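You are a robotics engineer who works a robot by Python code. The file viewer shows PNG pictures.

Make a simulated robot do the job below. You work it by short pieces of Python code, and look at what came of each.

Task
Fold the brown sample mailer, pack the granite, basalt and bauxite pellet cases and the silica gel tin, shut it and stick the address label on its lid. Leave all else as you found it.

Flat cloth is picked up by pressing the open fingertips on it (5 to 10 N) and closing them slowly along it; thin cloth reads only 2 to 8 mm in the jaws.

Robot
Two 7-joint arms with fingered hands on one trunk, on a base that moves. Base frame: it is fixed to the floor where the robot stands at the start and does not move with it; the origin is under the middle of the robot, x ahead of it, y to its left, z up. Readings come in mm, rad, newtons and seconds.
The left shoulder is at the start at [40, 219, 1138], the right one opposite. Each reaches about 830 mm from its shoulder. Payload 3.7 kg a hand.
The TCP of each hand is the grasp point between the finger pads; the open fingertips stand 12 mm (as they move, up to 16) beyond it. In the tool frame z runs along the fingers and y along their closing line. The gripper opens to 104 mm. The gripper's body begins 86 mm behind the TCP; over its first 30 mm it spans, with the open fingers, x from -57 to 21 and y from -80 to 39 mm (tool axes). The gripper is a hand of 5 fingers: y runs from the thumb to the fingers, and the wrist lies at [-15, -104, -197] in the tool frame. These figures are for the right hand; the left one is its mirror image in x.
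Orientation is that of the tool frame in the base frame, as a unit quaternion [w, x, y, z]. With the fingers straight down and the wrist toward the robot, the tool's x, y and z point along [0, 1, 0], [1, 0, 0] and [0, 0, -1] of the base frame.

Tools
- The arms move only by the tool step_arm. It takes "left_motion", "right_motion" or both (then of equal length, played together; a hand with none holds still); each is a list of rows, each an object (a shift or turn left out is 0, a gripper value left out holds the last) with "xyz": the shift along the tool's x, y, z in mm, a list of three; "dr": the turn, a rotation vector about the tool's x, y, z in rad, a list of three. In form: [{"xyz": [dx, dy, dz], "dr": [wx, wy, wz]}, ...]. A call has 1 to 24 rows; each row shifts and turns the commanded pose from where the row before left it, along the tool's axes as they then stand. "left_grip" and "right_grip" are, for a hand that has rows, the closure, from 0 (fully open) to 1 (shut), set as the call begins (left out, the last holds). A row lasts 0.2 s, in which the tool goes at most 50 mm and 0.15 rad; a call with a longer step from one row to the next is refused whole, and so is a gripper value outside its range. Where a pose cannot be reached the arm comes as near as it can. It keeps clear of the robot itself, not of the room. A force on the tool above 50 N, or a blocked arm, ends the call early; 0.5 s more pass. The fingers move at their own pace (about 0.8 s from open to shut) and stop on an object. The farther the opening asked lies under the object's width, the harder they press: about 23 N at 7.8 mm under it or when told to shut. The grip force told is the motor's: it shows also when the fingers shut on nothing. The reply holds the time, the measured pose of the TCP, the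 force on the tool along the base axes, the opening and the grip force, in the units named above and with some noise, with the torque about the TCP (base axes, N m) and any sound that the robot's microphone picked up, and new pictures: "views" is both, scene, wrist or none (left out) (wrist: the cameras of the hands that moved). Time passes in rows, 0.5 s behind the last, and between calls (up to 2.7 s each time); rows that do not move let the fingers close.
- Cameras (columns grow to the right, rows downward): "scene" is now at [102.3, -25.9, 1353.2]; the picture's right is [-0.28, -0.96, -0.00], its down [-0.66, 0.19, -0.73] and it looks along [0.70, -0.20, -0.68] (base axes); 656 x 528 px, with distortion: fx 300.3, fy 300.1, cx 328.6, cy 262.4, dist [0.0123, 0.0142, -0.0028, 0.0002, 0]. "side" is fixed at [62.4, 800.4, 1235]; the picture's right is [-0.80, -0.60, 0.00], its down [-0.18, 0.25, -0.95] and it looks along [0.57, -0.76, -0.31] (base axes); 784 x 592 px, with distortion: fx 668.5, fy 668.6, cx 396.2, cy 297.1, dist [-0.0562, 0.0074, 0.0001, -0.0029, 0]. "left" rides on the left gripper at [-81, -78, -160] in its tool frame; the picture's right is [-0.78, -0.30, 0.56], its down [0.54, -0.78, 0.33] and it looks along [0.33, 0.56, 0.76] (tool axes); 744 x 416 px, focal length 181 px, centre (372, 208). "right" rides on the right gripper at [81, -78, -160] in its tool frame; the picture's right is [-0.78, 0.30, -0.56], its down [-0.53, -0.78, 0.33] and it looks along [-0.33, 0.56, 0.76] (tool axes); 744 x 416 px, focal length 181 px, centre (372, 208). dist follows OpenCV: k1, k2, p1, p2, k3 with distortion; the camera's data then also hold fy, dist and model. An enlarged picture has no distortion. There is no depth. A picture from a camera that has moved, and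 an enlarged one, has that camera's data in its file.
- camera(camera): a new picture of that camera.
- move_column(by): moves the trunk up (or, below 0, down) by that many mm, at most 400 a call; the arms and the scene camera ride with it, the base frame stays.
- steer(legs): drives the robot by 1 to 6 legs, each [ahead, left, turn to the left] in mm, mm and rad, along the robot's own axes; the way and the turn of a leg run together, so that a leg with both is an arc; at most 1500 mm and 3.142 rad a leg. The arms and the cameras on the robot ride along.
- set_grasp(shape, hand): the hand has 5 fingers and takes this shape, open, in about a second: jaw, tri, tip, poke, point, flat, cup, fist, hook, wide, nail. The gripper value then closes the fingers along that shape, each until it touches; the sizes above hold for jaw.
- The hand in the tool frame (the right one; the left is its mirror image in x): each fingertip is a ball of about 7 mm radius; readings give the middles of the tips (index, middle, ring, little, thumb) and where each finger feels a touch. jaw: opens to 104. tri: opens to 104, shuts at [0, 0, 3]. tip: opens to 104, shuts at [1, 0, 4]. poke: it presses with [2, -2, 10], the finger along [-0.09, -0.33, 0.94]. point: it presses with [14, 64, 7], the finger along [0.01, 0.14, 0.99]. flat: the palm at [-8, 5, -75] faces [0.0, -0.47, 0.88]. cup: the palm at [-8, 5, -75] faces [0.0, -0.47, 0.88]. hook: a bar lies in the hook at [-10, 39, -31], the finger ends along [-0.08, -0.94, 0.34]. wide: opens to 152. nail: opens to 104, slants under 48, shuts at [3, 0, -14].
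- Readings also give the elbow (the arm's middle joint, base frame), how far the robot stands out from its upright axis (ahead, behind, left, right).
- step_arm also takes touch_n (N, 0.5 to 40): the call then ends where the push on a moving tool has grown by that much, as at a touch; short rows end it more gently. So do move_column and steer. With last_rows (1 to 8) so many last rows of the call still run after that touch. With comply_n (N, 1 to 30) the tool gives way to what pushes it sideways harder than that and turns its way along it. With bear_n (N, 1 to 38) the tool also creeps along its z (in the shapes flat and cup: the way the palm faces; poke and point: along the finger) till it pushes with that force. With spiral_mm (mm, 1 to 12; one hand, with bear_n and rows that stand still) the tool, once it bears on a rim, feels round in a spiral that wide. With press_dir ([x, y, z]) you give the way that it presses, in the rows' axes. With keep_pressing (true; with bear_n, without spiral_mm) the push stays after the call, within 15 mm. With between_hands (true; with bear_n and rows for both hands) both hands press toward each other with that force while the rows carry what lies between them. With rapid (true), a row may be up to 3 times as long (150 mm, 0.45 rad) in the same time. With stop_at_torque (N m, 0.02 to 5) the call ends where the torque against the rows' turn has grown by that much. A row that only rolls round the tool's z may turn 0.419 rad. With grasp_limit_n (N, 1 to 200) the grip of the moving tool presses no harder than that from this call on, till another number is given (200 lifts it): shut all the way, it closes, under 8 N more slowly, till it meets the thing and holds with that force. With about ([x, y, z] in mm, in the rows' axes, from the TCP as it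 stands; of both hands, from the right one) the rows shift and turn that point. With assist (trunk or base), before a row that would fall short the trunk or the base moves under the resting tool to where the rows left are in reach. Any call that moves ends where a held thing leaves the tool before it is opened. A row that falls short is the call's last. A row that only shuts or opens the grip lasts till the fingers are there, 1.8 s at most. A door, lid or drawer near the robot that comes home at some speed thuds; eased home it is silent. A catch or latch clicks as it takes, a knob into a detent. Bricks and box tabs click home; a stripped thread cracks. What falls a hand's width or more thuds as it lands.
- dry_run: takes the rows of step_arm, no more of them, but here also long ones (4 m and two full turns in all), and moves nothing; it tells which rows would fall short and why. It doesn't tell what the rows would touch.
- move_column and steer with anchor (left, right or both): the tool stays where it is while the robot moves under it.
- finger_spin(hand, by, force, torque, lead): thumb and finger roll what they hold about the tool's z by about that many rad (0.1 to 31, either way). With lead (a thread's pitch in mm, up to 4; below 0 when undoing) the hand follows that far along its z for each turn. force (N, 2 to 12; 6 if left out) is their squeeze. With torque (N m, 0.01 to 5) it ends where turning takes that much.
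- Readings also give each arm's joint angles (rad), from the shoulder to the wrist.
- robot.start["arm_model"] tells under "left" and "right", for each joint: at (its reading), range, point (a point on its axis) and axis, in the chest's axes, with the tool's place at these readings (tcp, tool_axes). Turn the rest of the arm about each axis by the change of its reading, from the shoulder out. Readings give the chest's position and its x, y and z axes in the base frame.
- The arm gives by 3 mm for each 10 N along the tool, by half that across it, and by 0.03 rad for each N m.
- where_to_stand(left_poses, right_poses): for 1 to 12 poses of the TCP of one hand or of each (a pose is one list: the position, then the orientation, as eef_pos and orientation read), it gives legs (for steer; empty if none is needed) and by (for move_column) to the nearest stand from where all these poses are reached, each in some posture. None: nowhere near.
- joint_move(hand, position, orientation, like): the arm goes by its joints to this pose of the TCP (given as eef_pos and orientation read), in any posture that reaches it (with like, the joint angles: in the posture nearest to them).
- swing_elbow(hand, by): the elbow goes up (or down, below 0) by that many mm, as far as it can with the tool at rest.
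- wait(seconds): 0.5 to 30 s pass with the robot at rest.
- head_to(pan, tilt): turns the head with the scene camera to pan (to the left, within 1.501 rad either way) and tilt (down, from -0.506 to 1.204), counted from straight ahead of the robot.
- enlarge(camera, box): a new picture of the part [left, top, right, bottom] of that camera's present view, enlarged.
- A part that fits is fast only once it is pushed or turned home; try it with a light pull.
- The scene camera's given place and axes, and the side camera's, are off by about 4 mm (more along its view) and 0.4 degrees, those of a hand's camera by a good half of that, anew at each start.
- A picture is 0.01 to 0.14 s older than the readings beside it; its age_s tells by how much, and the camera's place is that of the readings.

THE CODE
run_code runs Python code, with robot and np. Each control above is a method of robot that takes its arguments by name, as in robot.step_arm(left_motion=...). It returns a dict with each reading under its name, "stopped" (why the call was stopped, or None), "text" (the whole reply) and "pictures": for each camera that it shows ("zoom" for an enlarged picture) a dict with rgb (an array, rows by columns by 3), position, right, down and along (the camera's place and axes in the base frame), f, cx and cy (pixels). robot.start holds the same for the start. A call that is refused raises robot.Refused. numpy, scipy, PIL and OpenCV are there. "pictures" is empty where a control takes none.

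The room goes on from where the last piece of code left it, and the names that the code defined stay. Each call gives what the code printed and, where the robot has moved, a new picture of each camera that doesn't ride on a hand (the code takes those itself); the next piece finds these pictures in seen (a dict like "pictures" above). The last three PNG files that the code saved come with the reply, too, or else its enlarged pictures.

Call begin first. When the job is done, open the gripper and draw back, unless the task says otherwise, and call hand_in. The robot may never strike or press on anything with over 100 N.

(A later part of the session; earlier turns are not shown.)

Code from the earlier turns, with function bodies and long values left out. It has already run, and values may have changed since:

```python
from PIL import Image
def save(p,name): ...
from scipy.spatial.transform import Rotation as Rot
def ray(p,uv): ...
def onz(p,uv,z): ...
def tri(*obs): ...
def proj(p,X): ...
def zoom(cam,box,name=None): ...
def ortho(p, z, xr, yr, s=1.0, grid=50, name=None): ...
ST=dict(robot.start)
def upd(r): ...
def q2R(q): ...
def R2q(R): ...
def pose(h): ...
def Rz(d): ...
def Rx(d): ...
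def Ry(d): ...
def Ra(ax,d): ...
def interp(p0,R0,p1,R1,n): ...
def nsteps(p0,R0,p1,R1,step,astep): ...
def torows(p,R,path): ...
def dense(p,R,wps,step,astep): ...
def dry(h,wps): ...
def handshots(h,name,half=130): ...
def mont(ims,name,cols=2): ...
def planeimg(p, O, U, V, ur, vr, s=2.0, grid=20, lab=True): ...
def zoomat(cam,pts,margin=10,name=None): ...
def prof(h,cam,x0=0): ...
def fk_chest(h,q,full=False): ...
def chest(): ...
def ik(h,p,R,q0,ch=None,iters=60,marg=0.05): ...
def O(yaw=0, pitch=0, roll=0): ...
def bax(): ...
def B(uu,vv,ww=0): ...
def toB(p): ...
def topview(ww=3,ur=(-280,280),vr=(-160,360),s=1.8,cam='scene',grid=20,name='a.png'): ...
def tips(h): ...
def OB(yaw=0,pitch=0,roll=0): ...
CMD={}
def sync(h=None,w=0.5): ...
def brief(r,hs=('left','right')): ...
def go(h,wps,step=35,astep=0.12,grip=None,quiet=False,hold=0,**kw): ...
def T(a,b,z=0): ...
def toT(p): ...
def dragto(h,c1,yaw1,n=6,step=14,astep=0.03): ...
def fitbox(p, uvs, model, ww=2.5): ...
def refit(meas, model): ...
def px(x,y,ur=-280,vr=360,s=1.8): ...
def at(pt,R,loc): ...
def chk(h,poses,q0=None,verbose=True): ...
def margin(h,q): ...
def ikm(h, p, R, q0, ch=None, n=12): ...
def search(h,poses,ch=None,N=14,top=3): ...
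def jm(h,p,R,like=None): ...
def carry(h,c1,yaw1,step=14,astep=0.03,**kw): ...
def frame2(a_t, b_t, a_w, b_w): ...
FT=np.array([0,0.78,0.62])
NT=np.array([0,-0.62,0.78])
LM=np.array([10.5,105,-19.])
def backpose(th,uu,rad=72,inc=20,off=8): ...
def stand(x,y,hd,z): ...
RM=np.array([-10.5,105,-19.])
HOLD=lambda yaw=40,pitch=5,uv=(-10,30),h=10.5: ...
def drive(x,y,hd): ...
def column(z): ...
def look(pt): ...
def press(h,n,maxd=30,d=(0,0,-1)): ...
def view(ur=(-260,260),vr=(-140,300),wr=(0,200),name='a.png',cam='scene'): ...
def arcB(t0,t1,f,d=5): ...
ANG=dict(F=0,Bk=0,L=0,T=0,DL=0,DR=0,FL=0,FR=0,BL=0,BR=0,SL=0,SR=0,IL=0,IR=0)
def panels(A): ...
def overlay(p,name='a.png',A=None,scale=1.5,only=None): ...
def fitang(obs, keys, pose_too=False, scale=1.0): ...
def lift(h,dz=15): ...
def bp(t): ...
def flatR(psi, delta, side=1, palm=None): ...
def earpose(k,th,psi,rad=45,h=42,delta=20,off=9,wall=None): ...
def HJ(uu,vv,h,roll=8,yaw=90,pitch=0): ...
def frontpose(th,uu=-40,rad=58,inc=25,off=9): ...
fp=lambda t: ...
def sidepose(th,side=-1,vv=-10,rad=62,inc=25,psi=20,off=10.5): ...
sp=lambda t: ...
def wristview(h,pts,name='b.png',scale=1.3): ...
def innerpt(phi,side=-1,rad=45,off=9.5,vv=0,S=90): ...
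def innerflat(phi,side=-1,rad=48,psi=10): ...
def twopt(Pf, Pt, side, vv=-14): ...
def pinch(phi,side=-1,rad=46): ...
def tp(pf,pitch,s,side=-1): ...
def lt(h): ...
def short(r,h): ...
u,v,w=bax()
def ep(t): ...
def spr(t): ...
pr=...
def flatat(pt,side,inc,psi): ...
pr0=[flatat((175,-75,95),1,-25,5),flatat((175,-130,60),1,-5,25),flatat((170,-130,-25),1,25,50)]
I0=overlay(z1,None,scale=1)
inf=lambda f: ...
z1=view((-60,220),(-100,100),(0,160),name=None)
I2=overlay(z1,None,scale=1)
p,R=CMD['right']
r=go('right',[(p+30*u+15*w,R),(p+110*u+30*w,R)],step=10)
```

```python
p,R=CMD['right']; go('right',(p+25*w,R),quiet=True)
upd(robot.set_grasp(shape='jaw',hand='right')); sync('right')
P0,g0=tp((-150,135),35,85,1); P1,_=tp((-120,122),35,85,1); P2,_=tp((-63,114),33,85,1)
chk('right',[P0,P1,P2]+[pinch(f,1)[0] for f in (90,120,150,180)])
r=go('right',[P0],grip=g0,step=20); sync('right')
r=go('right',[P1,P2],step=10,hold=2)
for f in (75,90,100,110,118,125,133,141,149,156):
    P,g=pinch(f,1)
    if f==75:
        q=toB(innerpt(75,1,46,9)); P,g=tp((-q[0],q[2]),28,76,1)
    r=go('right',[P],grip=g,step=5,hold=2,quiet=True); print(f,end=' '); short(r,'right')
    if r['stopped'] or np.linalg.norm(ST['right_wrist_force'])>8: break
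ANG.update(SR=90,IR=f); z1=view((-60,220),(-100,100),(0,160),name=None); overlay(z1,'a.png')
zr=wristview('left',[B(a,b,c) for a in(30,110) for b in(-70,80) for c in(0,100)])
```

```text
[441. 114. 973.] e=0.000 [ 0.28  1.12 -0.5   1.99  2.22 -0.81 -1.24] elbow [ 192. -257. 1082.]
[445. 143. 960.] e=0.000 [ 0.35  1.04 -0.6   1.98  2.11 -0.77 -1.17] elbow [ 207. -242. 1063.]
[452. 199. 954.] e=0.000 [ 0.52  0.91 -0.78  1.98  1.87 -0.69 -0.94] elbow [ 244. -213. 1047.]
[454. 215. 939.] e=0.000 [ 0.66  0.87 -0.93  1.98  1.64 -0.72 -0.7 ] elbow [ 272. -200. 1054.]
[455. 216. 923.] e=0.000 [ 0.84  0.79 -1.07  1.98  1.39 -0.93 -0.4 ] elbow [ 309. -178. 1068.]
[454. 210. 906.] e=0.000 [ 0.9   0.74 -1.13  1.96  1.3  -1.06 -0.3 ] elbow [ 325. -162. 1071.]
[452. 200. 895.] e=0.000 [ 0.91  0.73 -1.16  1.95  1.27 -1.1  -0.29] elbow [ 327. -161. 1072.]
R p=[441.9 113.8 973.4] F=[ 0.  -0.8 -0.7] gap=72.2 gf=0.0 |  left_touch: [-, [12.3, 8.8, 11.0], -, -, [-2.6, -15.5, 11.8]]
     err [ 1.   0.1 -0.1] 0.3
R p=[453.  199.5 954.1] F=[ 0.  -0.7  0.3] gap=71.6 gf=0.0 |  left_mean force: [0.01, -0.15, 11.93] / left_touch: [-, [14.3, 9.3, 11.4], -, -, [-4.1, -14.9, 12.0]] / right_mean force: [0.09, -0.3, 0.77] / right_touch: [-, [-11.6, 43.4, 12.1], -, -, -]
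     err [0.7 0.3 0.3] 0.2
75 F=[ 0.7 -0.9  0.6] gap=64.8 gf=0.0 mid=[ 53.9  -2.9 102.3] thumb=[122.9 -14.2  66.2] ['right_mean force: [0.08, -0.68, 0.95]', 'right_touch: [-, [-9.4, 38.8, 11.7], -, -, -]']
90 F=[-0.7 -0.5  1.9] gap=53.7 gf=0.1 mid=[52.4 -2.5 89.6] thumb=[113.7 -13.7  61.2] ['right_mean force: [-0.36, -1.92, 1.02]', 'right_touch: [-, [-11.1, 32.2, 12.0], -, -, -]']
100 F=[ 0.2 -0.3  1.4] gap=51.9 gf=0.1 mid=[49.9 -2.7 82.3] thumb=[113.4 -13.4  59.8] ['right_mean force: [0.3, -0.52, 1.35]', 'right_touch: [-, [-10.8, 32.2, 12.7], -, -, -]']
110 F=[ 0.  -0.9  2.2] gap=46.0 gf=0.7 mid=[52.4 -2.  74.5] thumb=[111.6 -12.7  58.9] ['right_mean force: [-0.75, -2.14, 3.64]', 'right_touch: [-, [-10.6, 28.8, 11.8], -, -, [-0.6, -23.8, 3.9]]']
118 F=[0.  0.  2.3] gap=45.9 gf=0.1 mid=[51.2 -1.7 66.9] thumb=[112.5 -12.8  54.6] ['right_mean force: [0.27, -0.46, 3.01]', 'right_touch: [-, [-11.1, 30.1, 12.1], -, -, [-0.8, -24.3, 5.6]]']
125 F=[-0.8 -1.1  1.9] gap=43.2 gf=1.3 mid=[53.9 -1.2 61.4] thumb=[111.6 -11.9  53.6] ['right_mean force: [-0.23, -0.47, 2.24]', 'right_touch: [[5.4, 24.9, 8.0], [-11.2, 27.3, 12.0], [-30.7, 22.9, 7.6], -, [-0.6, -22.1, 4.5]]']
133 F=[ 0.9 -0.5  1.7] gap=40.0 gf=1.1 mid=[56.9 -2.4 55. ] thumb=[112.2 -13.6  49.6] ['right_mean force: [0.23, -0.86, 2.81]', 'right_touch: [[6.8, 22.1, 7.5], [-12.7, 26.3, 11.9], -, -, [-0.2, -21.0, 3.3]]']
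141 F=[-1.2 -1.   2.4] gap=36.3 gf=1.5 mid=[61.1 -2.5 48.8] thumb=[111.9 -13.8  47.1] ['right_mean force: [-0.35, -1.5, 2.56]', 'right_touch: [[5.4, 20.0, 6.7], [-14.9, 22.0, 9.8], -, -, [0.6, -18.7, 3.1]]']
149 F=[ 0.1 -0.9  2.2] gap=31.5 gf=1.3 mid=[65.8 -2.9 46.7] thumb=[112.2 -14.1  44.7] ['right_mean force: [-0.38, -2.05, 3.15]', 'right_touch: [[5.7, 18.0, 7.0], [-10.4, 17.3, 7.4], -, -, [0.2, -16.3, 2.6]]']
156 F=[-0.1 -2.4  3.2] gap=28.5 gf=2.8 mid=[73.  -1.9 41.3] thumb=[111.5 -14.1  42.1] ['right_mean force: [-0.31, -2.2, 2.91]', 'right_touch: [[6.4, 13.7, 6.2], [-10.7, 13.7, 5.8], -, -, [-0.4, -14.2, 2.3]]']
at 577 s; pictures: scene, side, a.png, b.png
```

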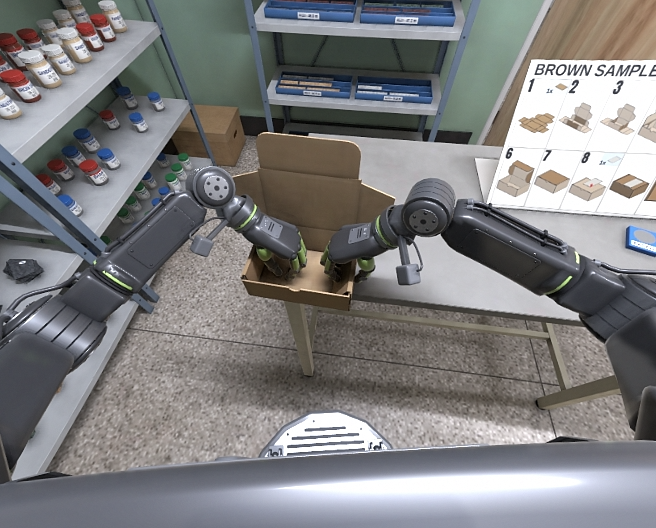

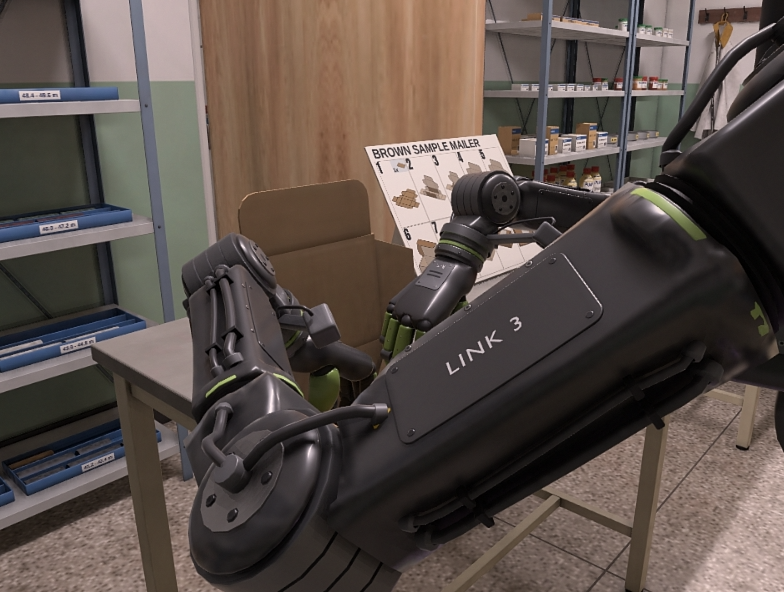

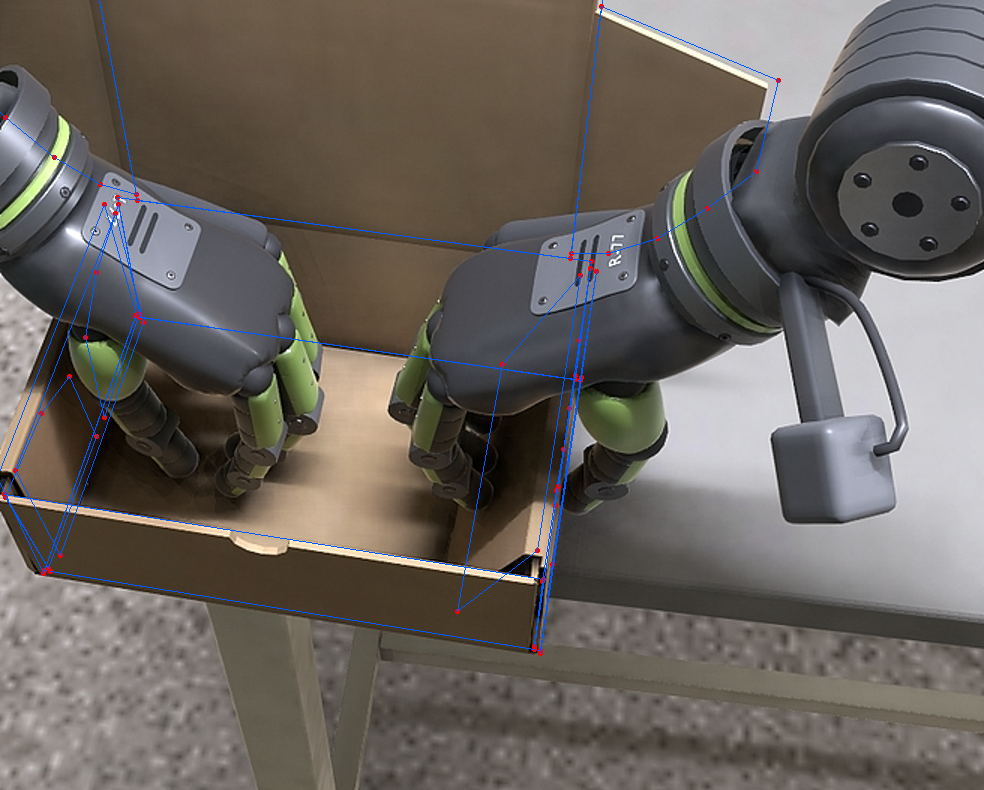

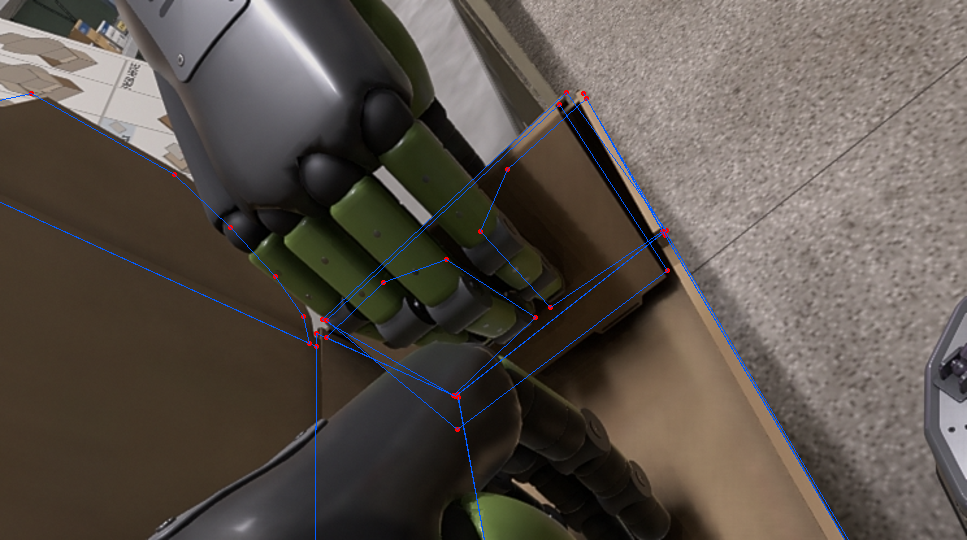

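```python
for f in (163,169,174,178,181):
    P,g=pinch(f,1); P=(P[0]+1.0*u,P[1]); r=go('right',[P],grip=g,step=4,hold=3,quiet=True); print(f,end=' '); short(r,'right')
    if r['stopped'] or np.linalg.norm(ST['right_wrist_force'])>10: break
else:
    r=go('right',[(None,None)],grip=0.95,step=4,hold=4,quiet=True); short(r,'right')
    r=go('right',[(None,None)],grip=1.0,step=4,hold=4,quiet=True); short(r,'right')
    r=go('right',[(None,None)],grip=0.88,step=4,hold=3,quiet=True); short(r,'right')
    p,R=CMD['right']
    r=go('right',[(p-3*u,R)],grip=0.7,step=4,hold=4,quiet=True); short(r,'right')
ANG.update(SR=90,IR=180); z1=view((-60,220),(-100,100),(0,160),name=None); overlay(z1,'a.png')
zr=zoomat('left',[B(a,b,c) for a in(80,110) for b in(-70,70) for c in(0,30)],6,'b.png')
```

```text
163 F=[ 0.5 -1.   1.5] gap=24.4 gf=1.1 mid=[74.2 -2.6 37.4] thumb=[112.9 -14.1  38.9] ['right_mean force: [-0.17, -2.26, 2.82]', 'right_touch: [[6.4, 12.3, 5.8], [-10.7, 12.9, 5.8], -, -, [-0.3, -13.0, 2.4]]']
169 F=[-0.8 -1.3  2.3] gap=20.7 gf=6.8 mid=[79.2 -3.4 36.4] thumb=[112.5 -13.5  38.9] ['right_mean force: [-1.08, -1.63, 3.11]', 'right_touch: [[6.4, 10.9, 4.8], [-11.1, 10.9, 4.7], [-28.4, 10.3, 2.6], -, [-0.4, -10.0, 2.3]]']
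174 F=[-0.4  0.1  6.1] gap=19.0 gf=12.4 mid=[80.6 -2.3 36.3] thumb=[111.5 -13.1  38.8] ['right_mean force: [0.12, 0.07, 5.7]', 'right_touch: [[5.8, 11.0, 4.5], [-10.6, 10.7, 4.2], [-28.0, 9.9, 1.9], -, [0.2, -9.7, 1.9]]']
R p=[453.3 202.3 900.4] F=[0.  1.7 6.3] gap=17.7 gf=15.6 |  left_mean force: [0.85, 0.29, 12.07] / left_touch: [-, [14.7, 8.7, 11.1], -, -, [-4.5, -14.7, 12.7]] / right_mean force: [-0.4, 1.23, 7.3] / right_touch: [[5.9, 10.6, 4.8], [-10.1, 11.1, 4.7], [-26.4, 10.0, 1.1], -, [0.1, -8.4, 1.8]]
     err [1.  2.9 4.8] 0.4
178 F=[0.  1.7 6.3] gap=17.7 gf=15.6 mid=[82.1 -2.6 37.3] thumb=[111.6 -13.5  39.4] ['right_mean force: [-0.4, 1.23, 7.3]', 'right_touch: [[5.9, 10.6, 4.8], [-10.1, 11.1, 4.7], [-26.4, 10.0, 1.1], -, [0.1, -8.4, 1.8]]']
R p=[452.9 200.9 901.1] F=[-0.3  0.1  8.4] gap=14.6 gf=16.6 |  left_mean force: [0.72, -0.25, 12.4] / left_touch: [-, [14.0, 8.8, 11.2], -, -, [-4.3, -14.9, 11.9]] / right_mean force: [-0.35, 0.81, 8.86] / right_touch: [[6.6, 8.7, 3.9], [-11.0, 9.2, 3.6], [-26.7, 7.9, 0.7], -, [0.1, -7.9, 1.9]]
     err [0.7 2.6 6.2] 0.5
181 F=[-0.3  0.1  8.4] gap=14.6 gf=16.6 mid=[84.6 -2.9 37.5] thumb=[111.2 -14.2  39.9] ['right_mean force: [-0.35, 0.81, 8.86]', 'right_touch: [[6.6, 8.7, 3.9], [-11.0, 9.2, 3.6], [-26.7, 7.9, 0.7], -, [0.1, -7.9, 1.9]]']
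F=[-1.6 -2.8  6.2] gap=13.5 gf=23.1 mid=[91.8 -2.9 33.9] thumb=[110.6 -13.6  36.4] ['right_mean force: [-0.12, -0.77, 6.95]', 'right_touch: [[5.9, 4.7, 4.4], [-10.0, 5.5, 2.1], [-26.9, 4.9, -1.3], -, [0.6, -3.7, 0.7]]']
F=[ 0.1 -3.5  6.9] gap=11.1 gf=22.8 mid=[90.5 -2.2 34.2] thumb=[110.7 -13.7  36.9] ['right_mean force: [-0.52, -2.54, 6.34]', 'right_touch: [[5.5, 6.3, 3.8], [-10.7, 5.7, 2.3], [-26.8, 5.4, -1.8], -, [-0.1, -3.7, 0.9]]']
F=[-0.1  1.1 -0.3] gap=13.0 gf=0.0 mid=[89.7 -2.2 35.2] thumb=[111.9 -13.1  37.1] ['right_mean force: [0.1, 0.26, 0.31]', 'right_touch: [[6.3, 6.2, 2.8], [-10.4, 5.3, 3.2], -, -, [-0.9, -3.1, 0.6]]']
F=[ 0.3 -0.2  0.8] gap=31.6 gf=0.0 mid=[75.3 -2.4 30.3] thumb=[122.1 -13.6  33.8] ['right_mean force: [0.08, -0.14, 0.07]']
at 590 s; pictures: scene, side, a.png, b.png
```

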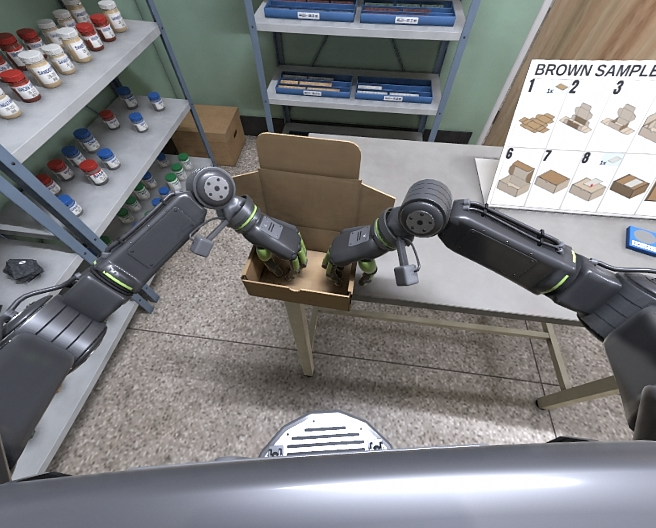

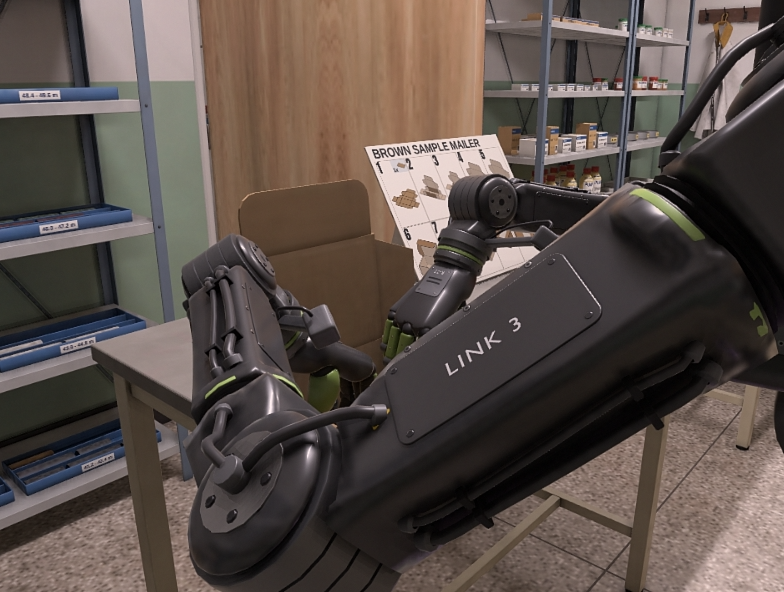

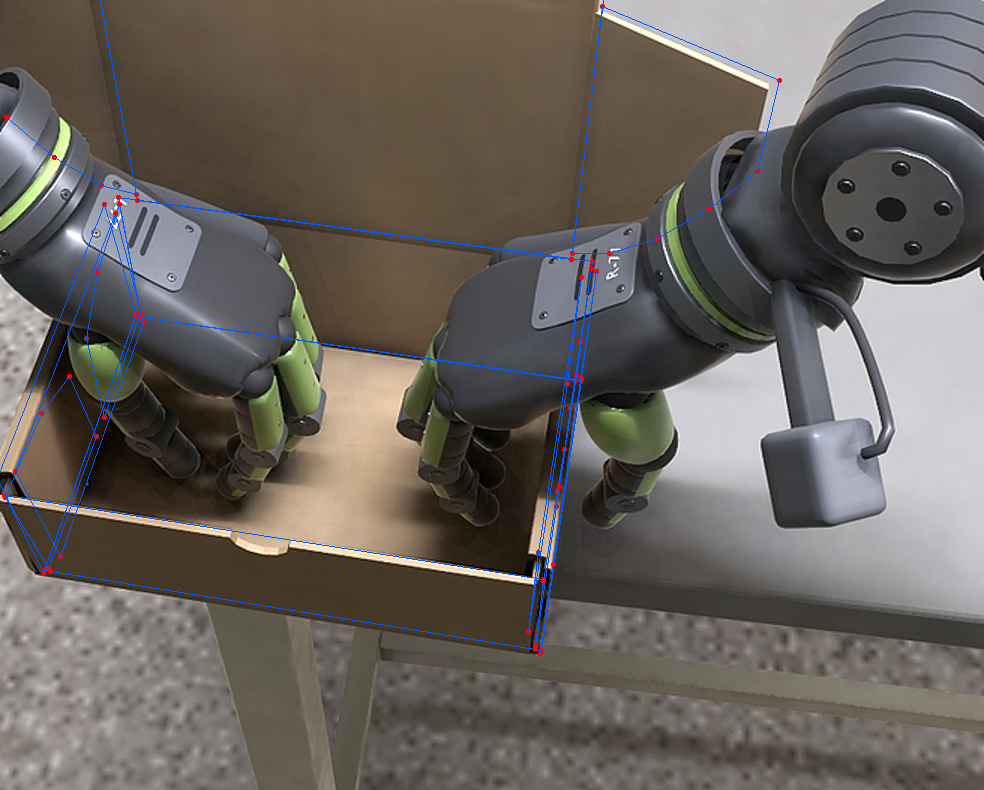

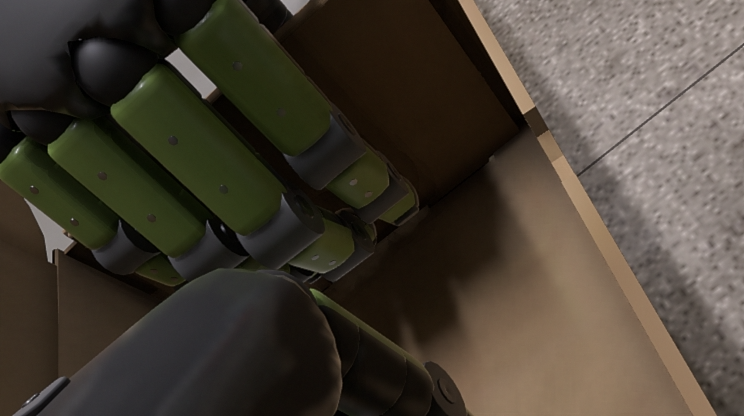

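```python
p,R=CMD['right']
r=go('right',[(p+2.5*u+8*w,R)],grip=0.82,step=4,hold=2,quiet=True)
r=go('right',[(None,None)],grip=1.0,hold=6,grasp_limit_n=10,quiet=True); short(r,'right')
lift('left',12); lift('left',10)
p,R=CMD['left']
r=go('left',[(p+15*u+20*w,R),(p+15*u+95*w-10*v,R),(B(-170,-90,170),OB(-60))],step=20)
r=carry('right',T(125,70),-6.5,step=6); short(r,'right')
z1=view((-160,160),(-100,100),(0,200),name=None); overlay(z1,'a.png')
```

```text
F=[ 0.9  3.4 -0.6] gap=3.7 gf=10.2 mid=[93.  -3.5 39.6] thumb=[113.3 -14.   42.4] ['right_mean force: [-0.28, 0.89, -0.11]', 'right_touch: [[5.3, 2.7, 3.7], [-11.2, 2.8, 4.1], [-28.3, 3.5, 0.9], [-43.0, 2.0, -12.0], [0.0, -6.0, 2.8]]', 'heard: click, click']
L p=[ 411.5  478.4 1028.2] F=[-0.1 -0.1  0.2] gap=8.4 gf=0.1 |  right_touch: [[5.9, 4.2, 4.2], [-11.2, 1.9, 4.2], [-27.0, 1.3, 0.4], -, [0.8, -5.9, 2.9]]
     err [-1.1  1.  -1.8] 0.2
R p=[486.5 151.5 904.5] F=[ 0.5  0.  -0.3] gap=4.1 gf=10.0 |  right_touch: [[5.9, 3.7, 3.6], [-11.3, 2.5, 3.8], [-27.0, 0.4, 1.3], [-41.5, 0.3, -12.3], [-0.3, -7.2, 3.4]]
     err [0.5 1.1 1.6] 0.3
F=[ 0.5  0.  -0.3] gap=4.1 gf=10.0 mid=[92.5 -3.1 39.3] thumb=[112.7 -13.7  42.2] ['right_touch: [[5.9, 3.7, 3.6], [-11.3, 2.5, 3.8], [-27.0, 0.4, 1.3], [-41.5, 0.3, -12.3], [-0.3, -7.2, 3.4]]']
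at 603 s; pictures: scene, side, a.png
```

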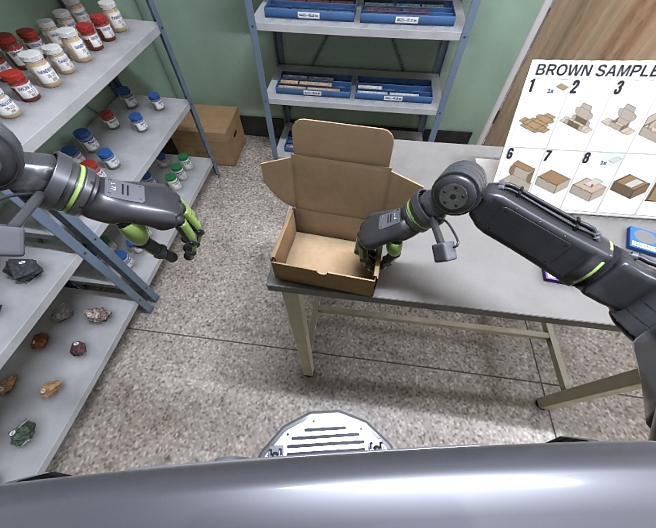

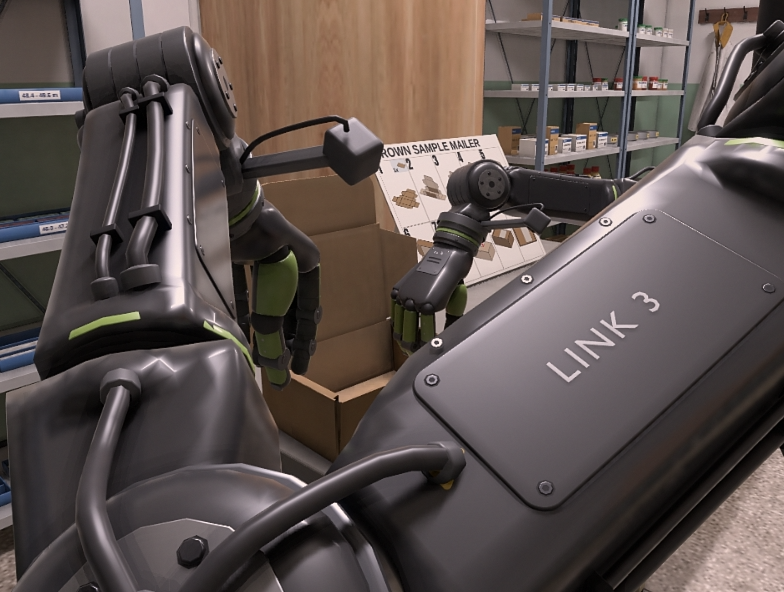

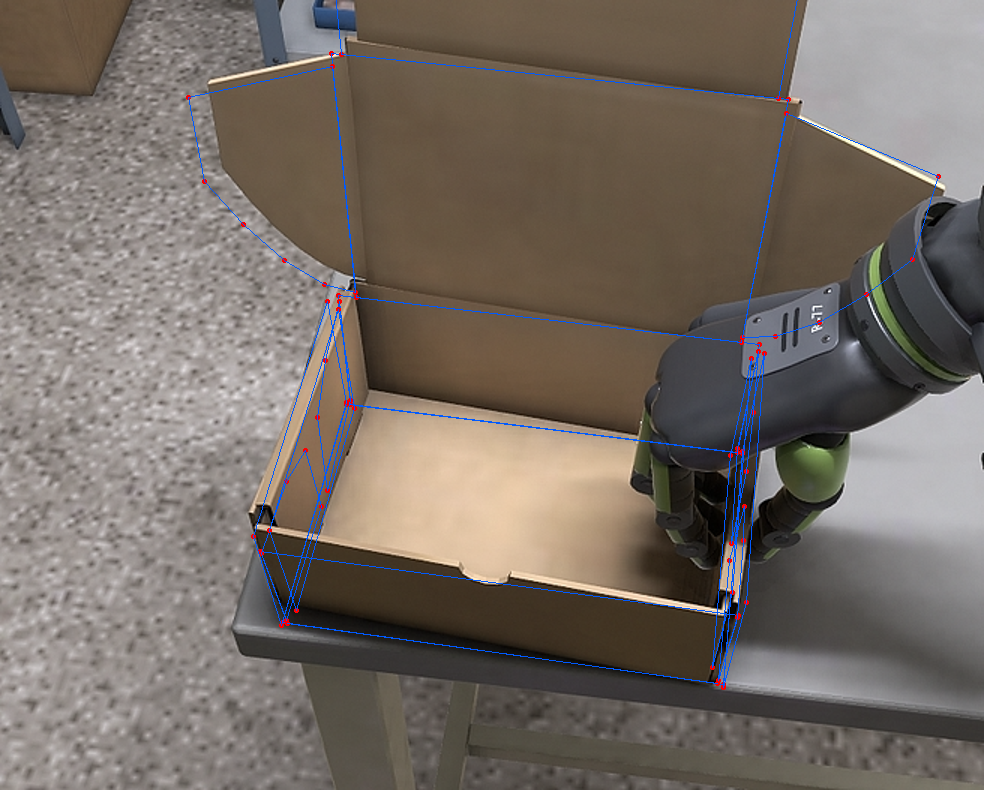

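```python
def upd(r):
    for k,v_ in r.items():
        if k not in('pictures','text'): ST[k]=v_
    for l in r['text'].split('\n'):
        if l.startswith('heard'): print('   ***',l,'at t=',r.get('time_s'))
    return r
r=carry('right',T(200,105),-5.2,step=7); short(r,'right')
u,v,w=bax()
r=go('right',[(None,None)],grip=0.9,hold=3,quiet=True,grasp_limit_n=200); short(r,'right')
p,R=CMD['right']
r=go('right',[(p-2*u,R)],grip=0.7,hold=3,quiet=True); short(r,'right')
p,R=CMD['right']
r=go('right',[(p+70*w,R),(p+110*w+90*u-50*v,R)],step=15)
drive(60,180,-5)
look(B(0,10,30))
z1=view((-130,130),(-80,90),(0,90),name=None); overlay(z1,'a.png')
zl=zoomat('scene',[B(a,b,c) for a in(-110,-70) for b in(-70,80) for c in(0,80)],3)
zr=zoomat('scene',[B(a,b,c) for a in(70,110) for b in(-70,80) for c in(0,80)],3)
mont([Image.fromarray(zl['rgb']),Image.fromarray(zr['rgb'])],'b.png')
```

```text
R p=[516.   71.5 904.6] F=[-0.1 -1.   0.3] gap=2.5 gf=10.3 |  right_touch: [[6.8, 4.0, 4.0], [-10.6, 3.9, 5.1], [-27.0, 0.9, 1.2], -, [-0.3, -6.4, 2.5]]
     err [-0.3 -0.5  1.7] 0.6
F=[-0.1 -1.   0.3] gap=2.5 gf=10.3 mid=[94.2 -3.7 39.5] thumb=[114.3 -14.4  42.2] ['right_touch: [[6.8, 4.0, 4.0], [-10.6, 3.9, 5.1], [-27.0, 0.9, 1.2], -, [-0.3, -6.4, 2.5]]']
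F=[ 0.1  0.2 -1. ] gap=8.7 gf=0.1 mid=[89.8 -3.2 39.6] thumb=[115.1 -14.2  41.7] ['right_mean force: [0.11, -0.1, 0.22]']
F=[ 0.3  0.5 -0.5] gap=29.4 gf=0.0 mid=[76.8 -3.9 38.9] thumb=[123.3 -14.4  41.9] ['right_mean force: [-0.22, -0.11, -0.24]']
R p=[ 457.7  -10.6 1013. ] F=[0.3 0.1 0.4] gap=29.4 gf=0.0 |  
     err [-0.9  0.5  0.1] 0.4
L p=[ 462.8  363.8 1029.1] F=[-0.2  0.5  0.6] gap=8.4 gf=0.0 | R p=[ 423.9 -124.  1013.1] F=[-0.8 -0.6  0.3] gap=29.4 gf=0.1 |  
[59.2, 187.5, -0.086] [63.7, 185.5, 1216.1] [452.0, 304.0, 562.0, 592.0]
at 615 s; pictures: scene, side, a.png, b.png
```

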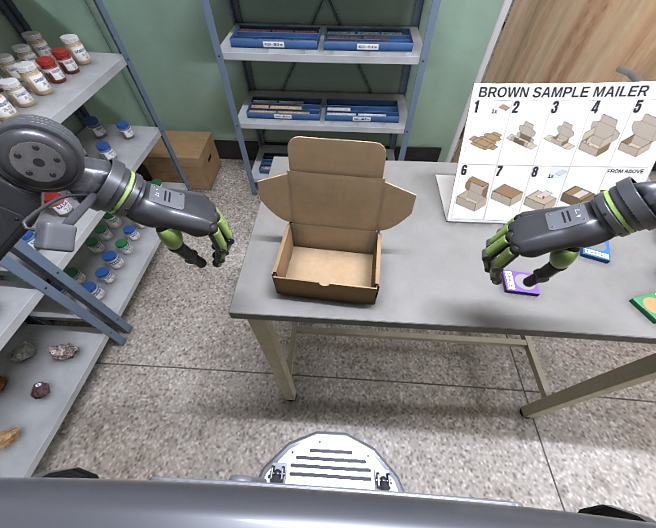

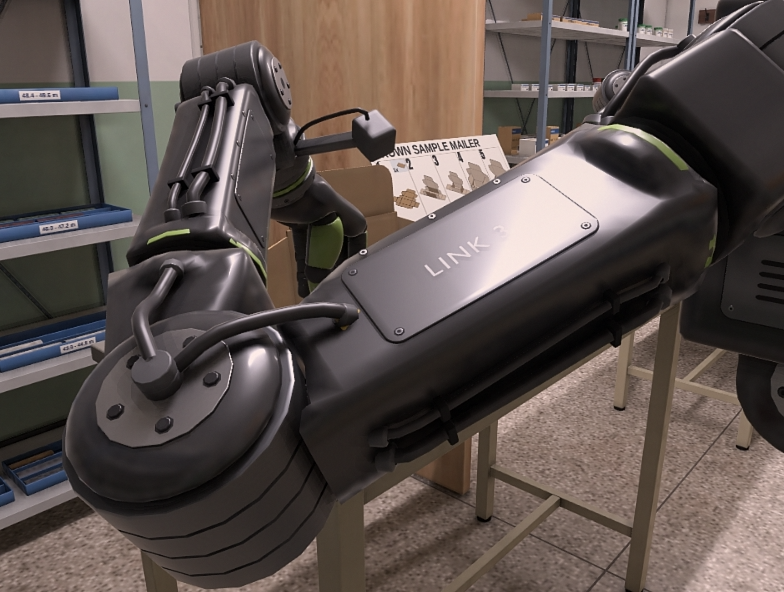

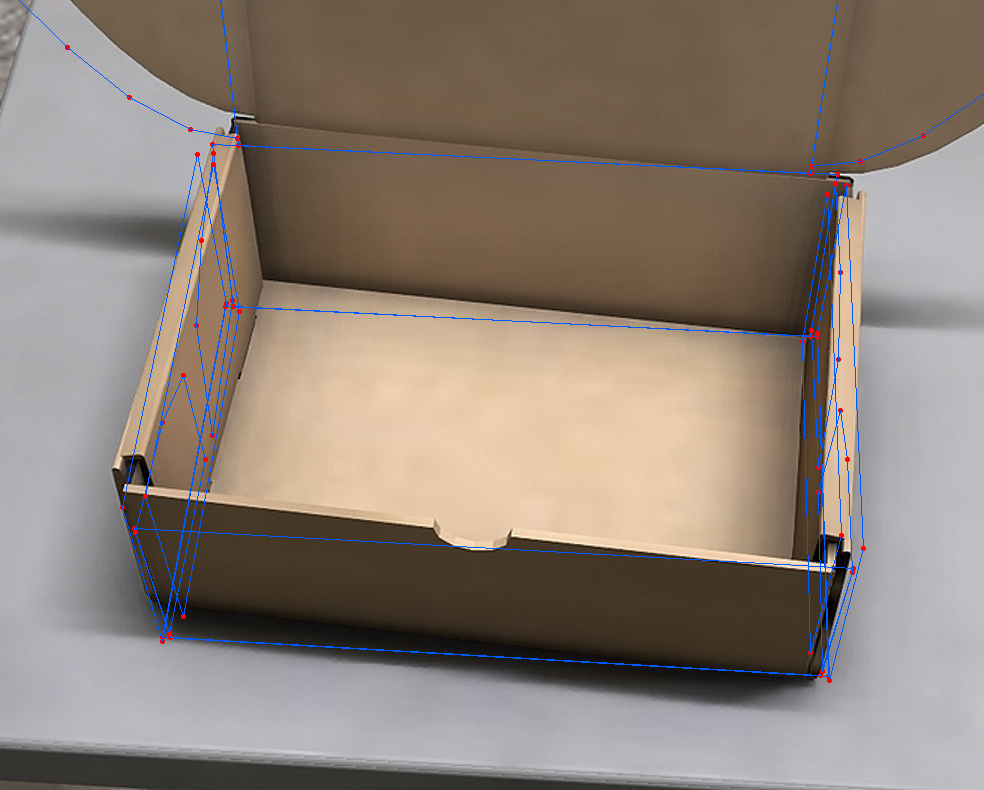

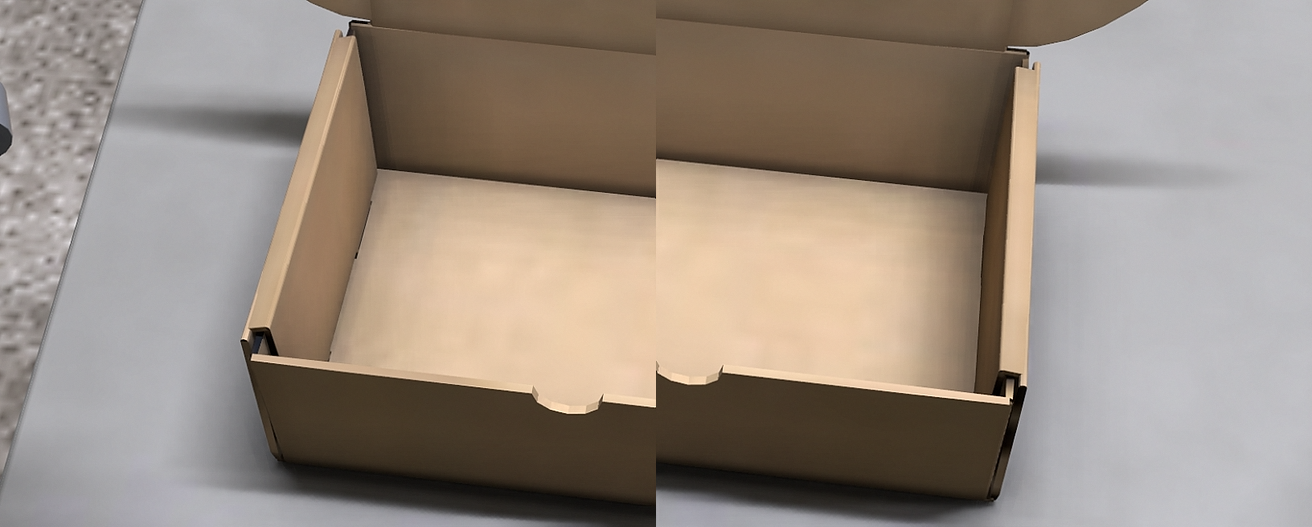

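```python
fitang([(z1,(124,489),'F',1),(z1,(833,571),'F',2),(z1,(233,120),'Bk',1),(z1,(852,180),'Bk',2),(z1,(811,678),'F',3),(z1,(154,604),'F',0)],['F','Bk'],True,scale=1.5)
u,v,w=bax()
def camhand(h,campos,target,like_R):
    cl=np.array([81 if h=='right' else -81,-78,-160.]); al=np.array([-0.33 if h=='right' else 0.33,0.56,0.76]); al/=np.linalg.norm(al)
    d=np.array(target)-np.array(campos); d/=np.linalg.norm(d); a=like_R@al
    ax=np.cross(a,d); R=Rot.from_rotvec(ax/max(np.linalg.norm(ax),1e-9)*np.arccos(np.clip(a@d,-1,1))).as_matrix()@like_R
    return (np.array(campos)-R@cl,R)
r=go('right',[HJ(90,-40,140,0),HJ(45,-12,100,0),HJ(45,-12,45,0)],step=20,grip=0.9); sync('right')
zr=zoomat('right',[B(a,b,c) for a in(-100,-92) for b in(-60,60) for c in(0,12)],4,'a.png')
zr2=zoomat('right',[B(a,b,c) for a in(-100,-92) for b in(-55,-15) for c in(0,8)],2,'b.png')
r=go('right',[HJ(45,-12,110,0),HJ(190,-50,160,0,70)],step=25)
r=go('left',[HJ(-90,-40,140,0,-90),HJ(-45,-12,100,0,-90),HJ(-45,-12,45,0,-90)],step=20,grip=0.9); sync('left')
zl=zoomat('left',[B(a,b,c) for a in(92,100) for b in(-60,60) for c in(0,12)],4)
zl2=zoomat('left',[B(a,b,c) for a in(92,100) for b in(-55,-15) for c in(0,8)],2)
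def br(z,g=2.0): return Image.fromarray(np.clip(z['rgb']*g,0,255).astype(np.uint8))
mont([br(zr,1.3),br(zr2,1.3)],'a.png',1); mont([br(zl),br(zl2)],'b.png',1)
```

```text
{'F': 85.7, 'Bk': 84.3} res [ 0.1  0.6  0.2 -0.6 -0.6 -0.3 -0.4  0.1 -4.7  1.1  5.5  0.1] {'c': array([544.394, 171.317, 860.   ]), 'yaw': np.float64(-9.080361587098569)}
R p=[525.3 129.4 904.6] F=[ 0.6 -0.2 -0.4] gap=13.1 gf=0.0 |  
     err [-0.1  0.6 -0.4] 0.0
R p=[ 464.6   -9.7 1020.7] F=[-0.5 -0.3  0.1] gap=13.1 gf=0.1 |  
     err [-0.4 -1.3  0.7] 0.2
L p=[540.  217.9 907.5] F=[ 0.  -0.1 -0.4] gap=10.3 gf=0.1 |  
     err [0.4 0.3 2.5] 0.2
at 627 s; pictures: scene, side, a.png, b.png
```

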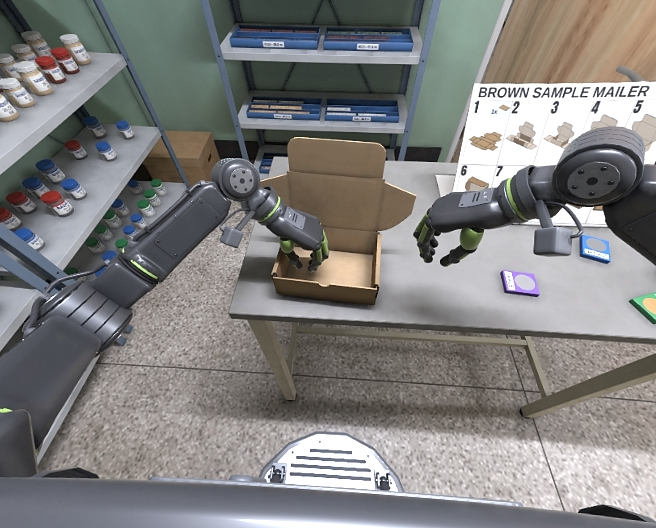

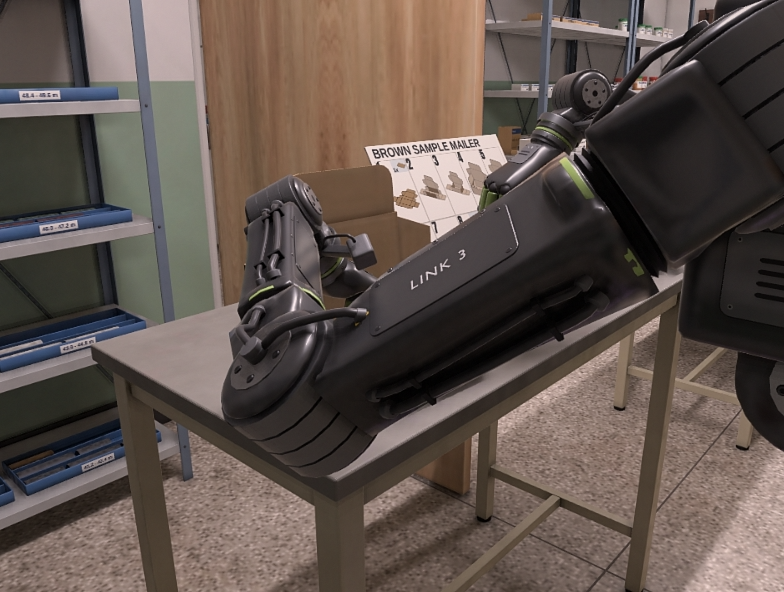

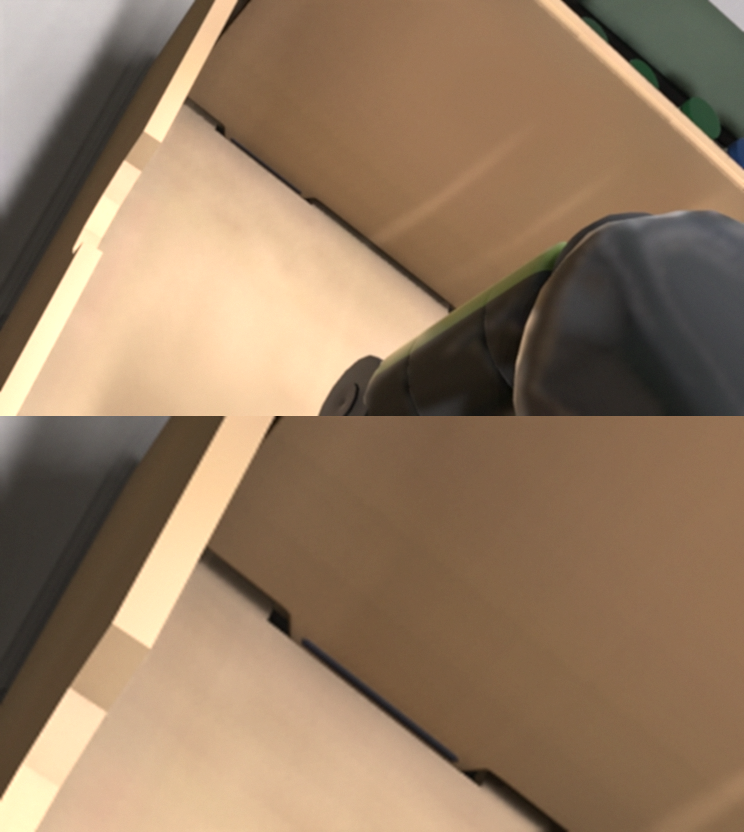

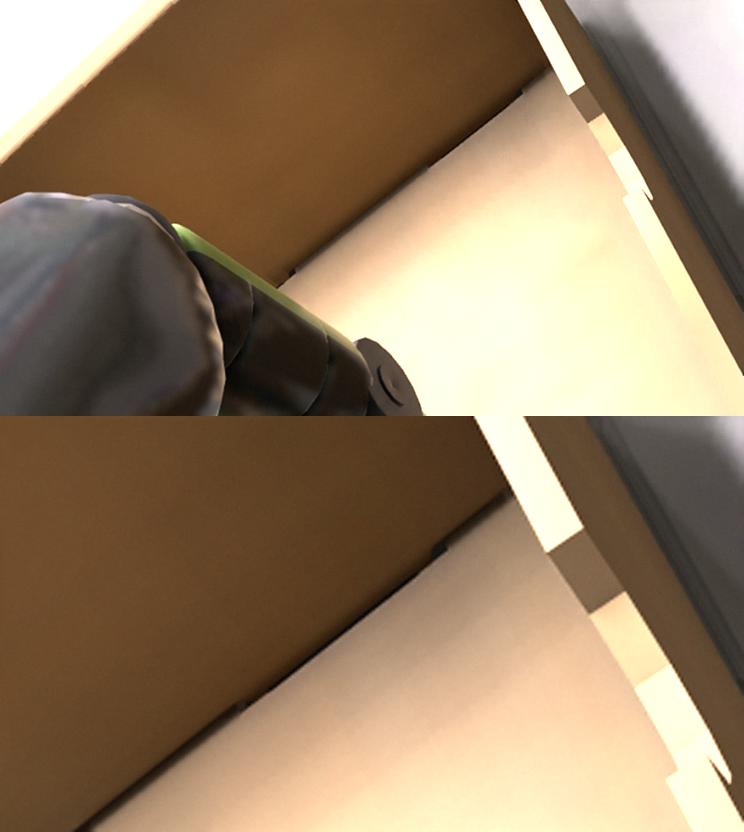

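```python
r=go('left',[HJ(-45,-12,115,0,-90),HJ(-190,-20,150,0,-90)],step=20)
upd(robot.set_grasp(shape='flat',hand='left')); sync('left')
r=go('left',[flatat((-82,-3,120),-1,-15,0)],step=20); sync('left')
r=go('left',[flatat((-82,-3,92),-1,-15,0)],step=10,quiet=True)
press('left',6); print([np.round(toB(t),1) for t in tips('left')])
def push(h,n,d=(0,0,-1),gain=0.4,it=8):
    d=np.array(d,float)
    for k in range(it):
        r=upd(robot.wait(seconds=0.5)); f=-np.array(ST[h+'_mean force'])@d
        if abs(f-n)<1.0: break
        p,R=CMD[h]; rr=upd(robot.step_arm(**{h+'_motion':torows(p,R,[(p+d*np.clip((n-f)*gain,-3,3),R)])})); CMD[h]=(p+d*np.clip((n-f)*gain,-3,3),R)
    brief(r,(h,)); return r
push('left',14); print([np.round(toB(t),1) for t in tips('left')])
z1=view((-160,130),(-80,90),(0,120),name=None); overlay(z1,'a.png')
```

```text
L p=[ 553.9  361.6 1007.7] F=[-0.5 -0.3  0.4] gap=10.3 gf=0.0 |  
     err [-0.7 -0.5 -2.3] 0.2
L p=[557.5 341.  920.8] F=[ 0.5 -0.1  0.5] gap=96.0 gf=0.2 |  
     err [-0.5 -1.   0.1] 0.2
L p=[558.3 344.3 881.7] F=[-0.4  0.7  2. ] gap=0.1 gf=0.1 |  left_touch: [[-11.4, 94.5, -18.5], -, [32.4, 95.4, -18.9], -, -] / stopped in row 8 (left hand): the force on the tool changed by as much as was asked; the commanded pose now lies on the row's line, as far along as the tool got
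     err [ 0.3  2.3 19. ] 0.4
L p=[557.1 344.4 880. ] F=[-0.2  0.2  5. ] gap=95.9 gf=0.1 |  left_mean force: [0.29, 0.7, 4.47] / left_touch: [[-11.7, 95.0, -20.8], -, [33.5, 97.2, -20.1], -, -] / right_mean force: [0.33, 0.02, 0.03]
[array([-95.8, -26.3,  82.3]), array([-84.8,  -3.8,  82.5]), array([-93.5,  18.6,  82.3]), array([-118.5,   40.8,   83.5]), array([-141.3,  -55.4,   86.2])]
   *** heard: click, click at t= 644.7
   *** heard: click, click at t= 645.9
L p=[558.9 342.3 877.4] F=[-0.4 -0.4 14.1] gap=95.9 gf=0.0 |  left_mean force: [-1.24, -0.27, 14.17] / left_touch: [[-11.1, 95.5, -20.3], [11.3, 96.6, -19.7], [32.3, 96.5, -19.6], -, -] / right_mean force: [0.35, -0.22, -0.16]
[array([-95.8, -25.6,  80.7]), array([-84.4,  -3. ,  80.1]), array([-93.7,  19.2,  81.3]), array([-118. ,   42. ,   82.8]), array([-141.3,  -54.1,   83.9])]
at 650 s; pictures: scene, side, a.png
```

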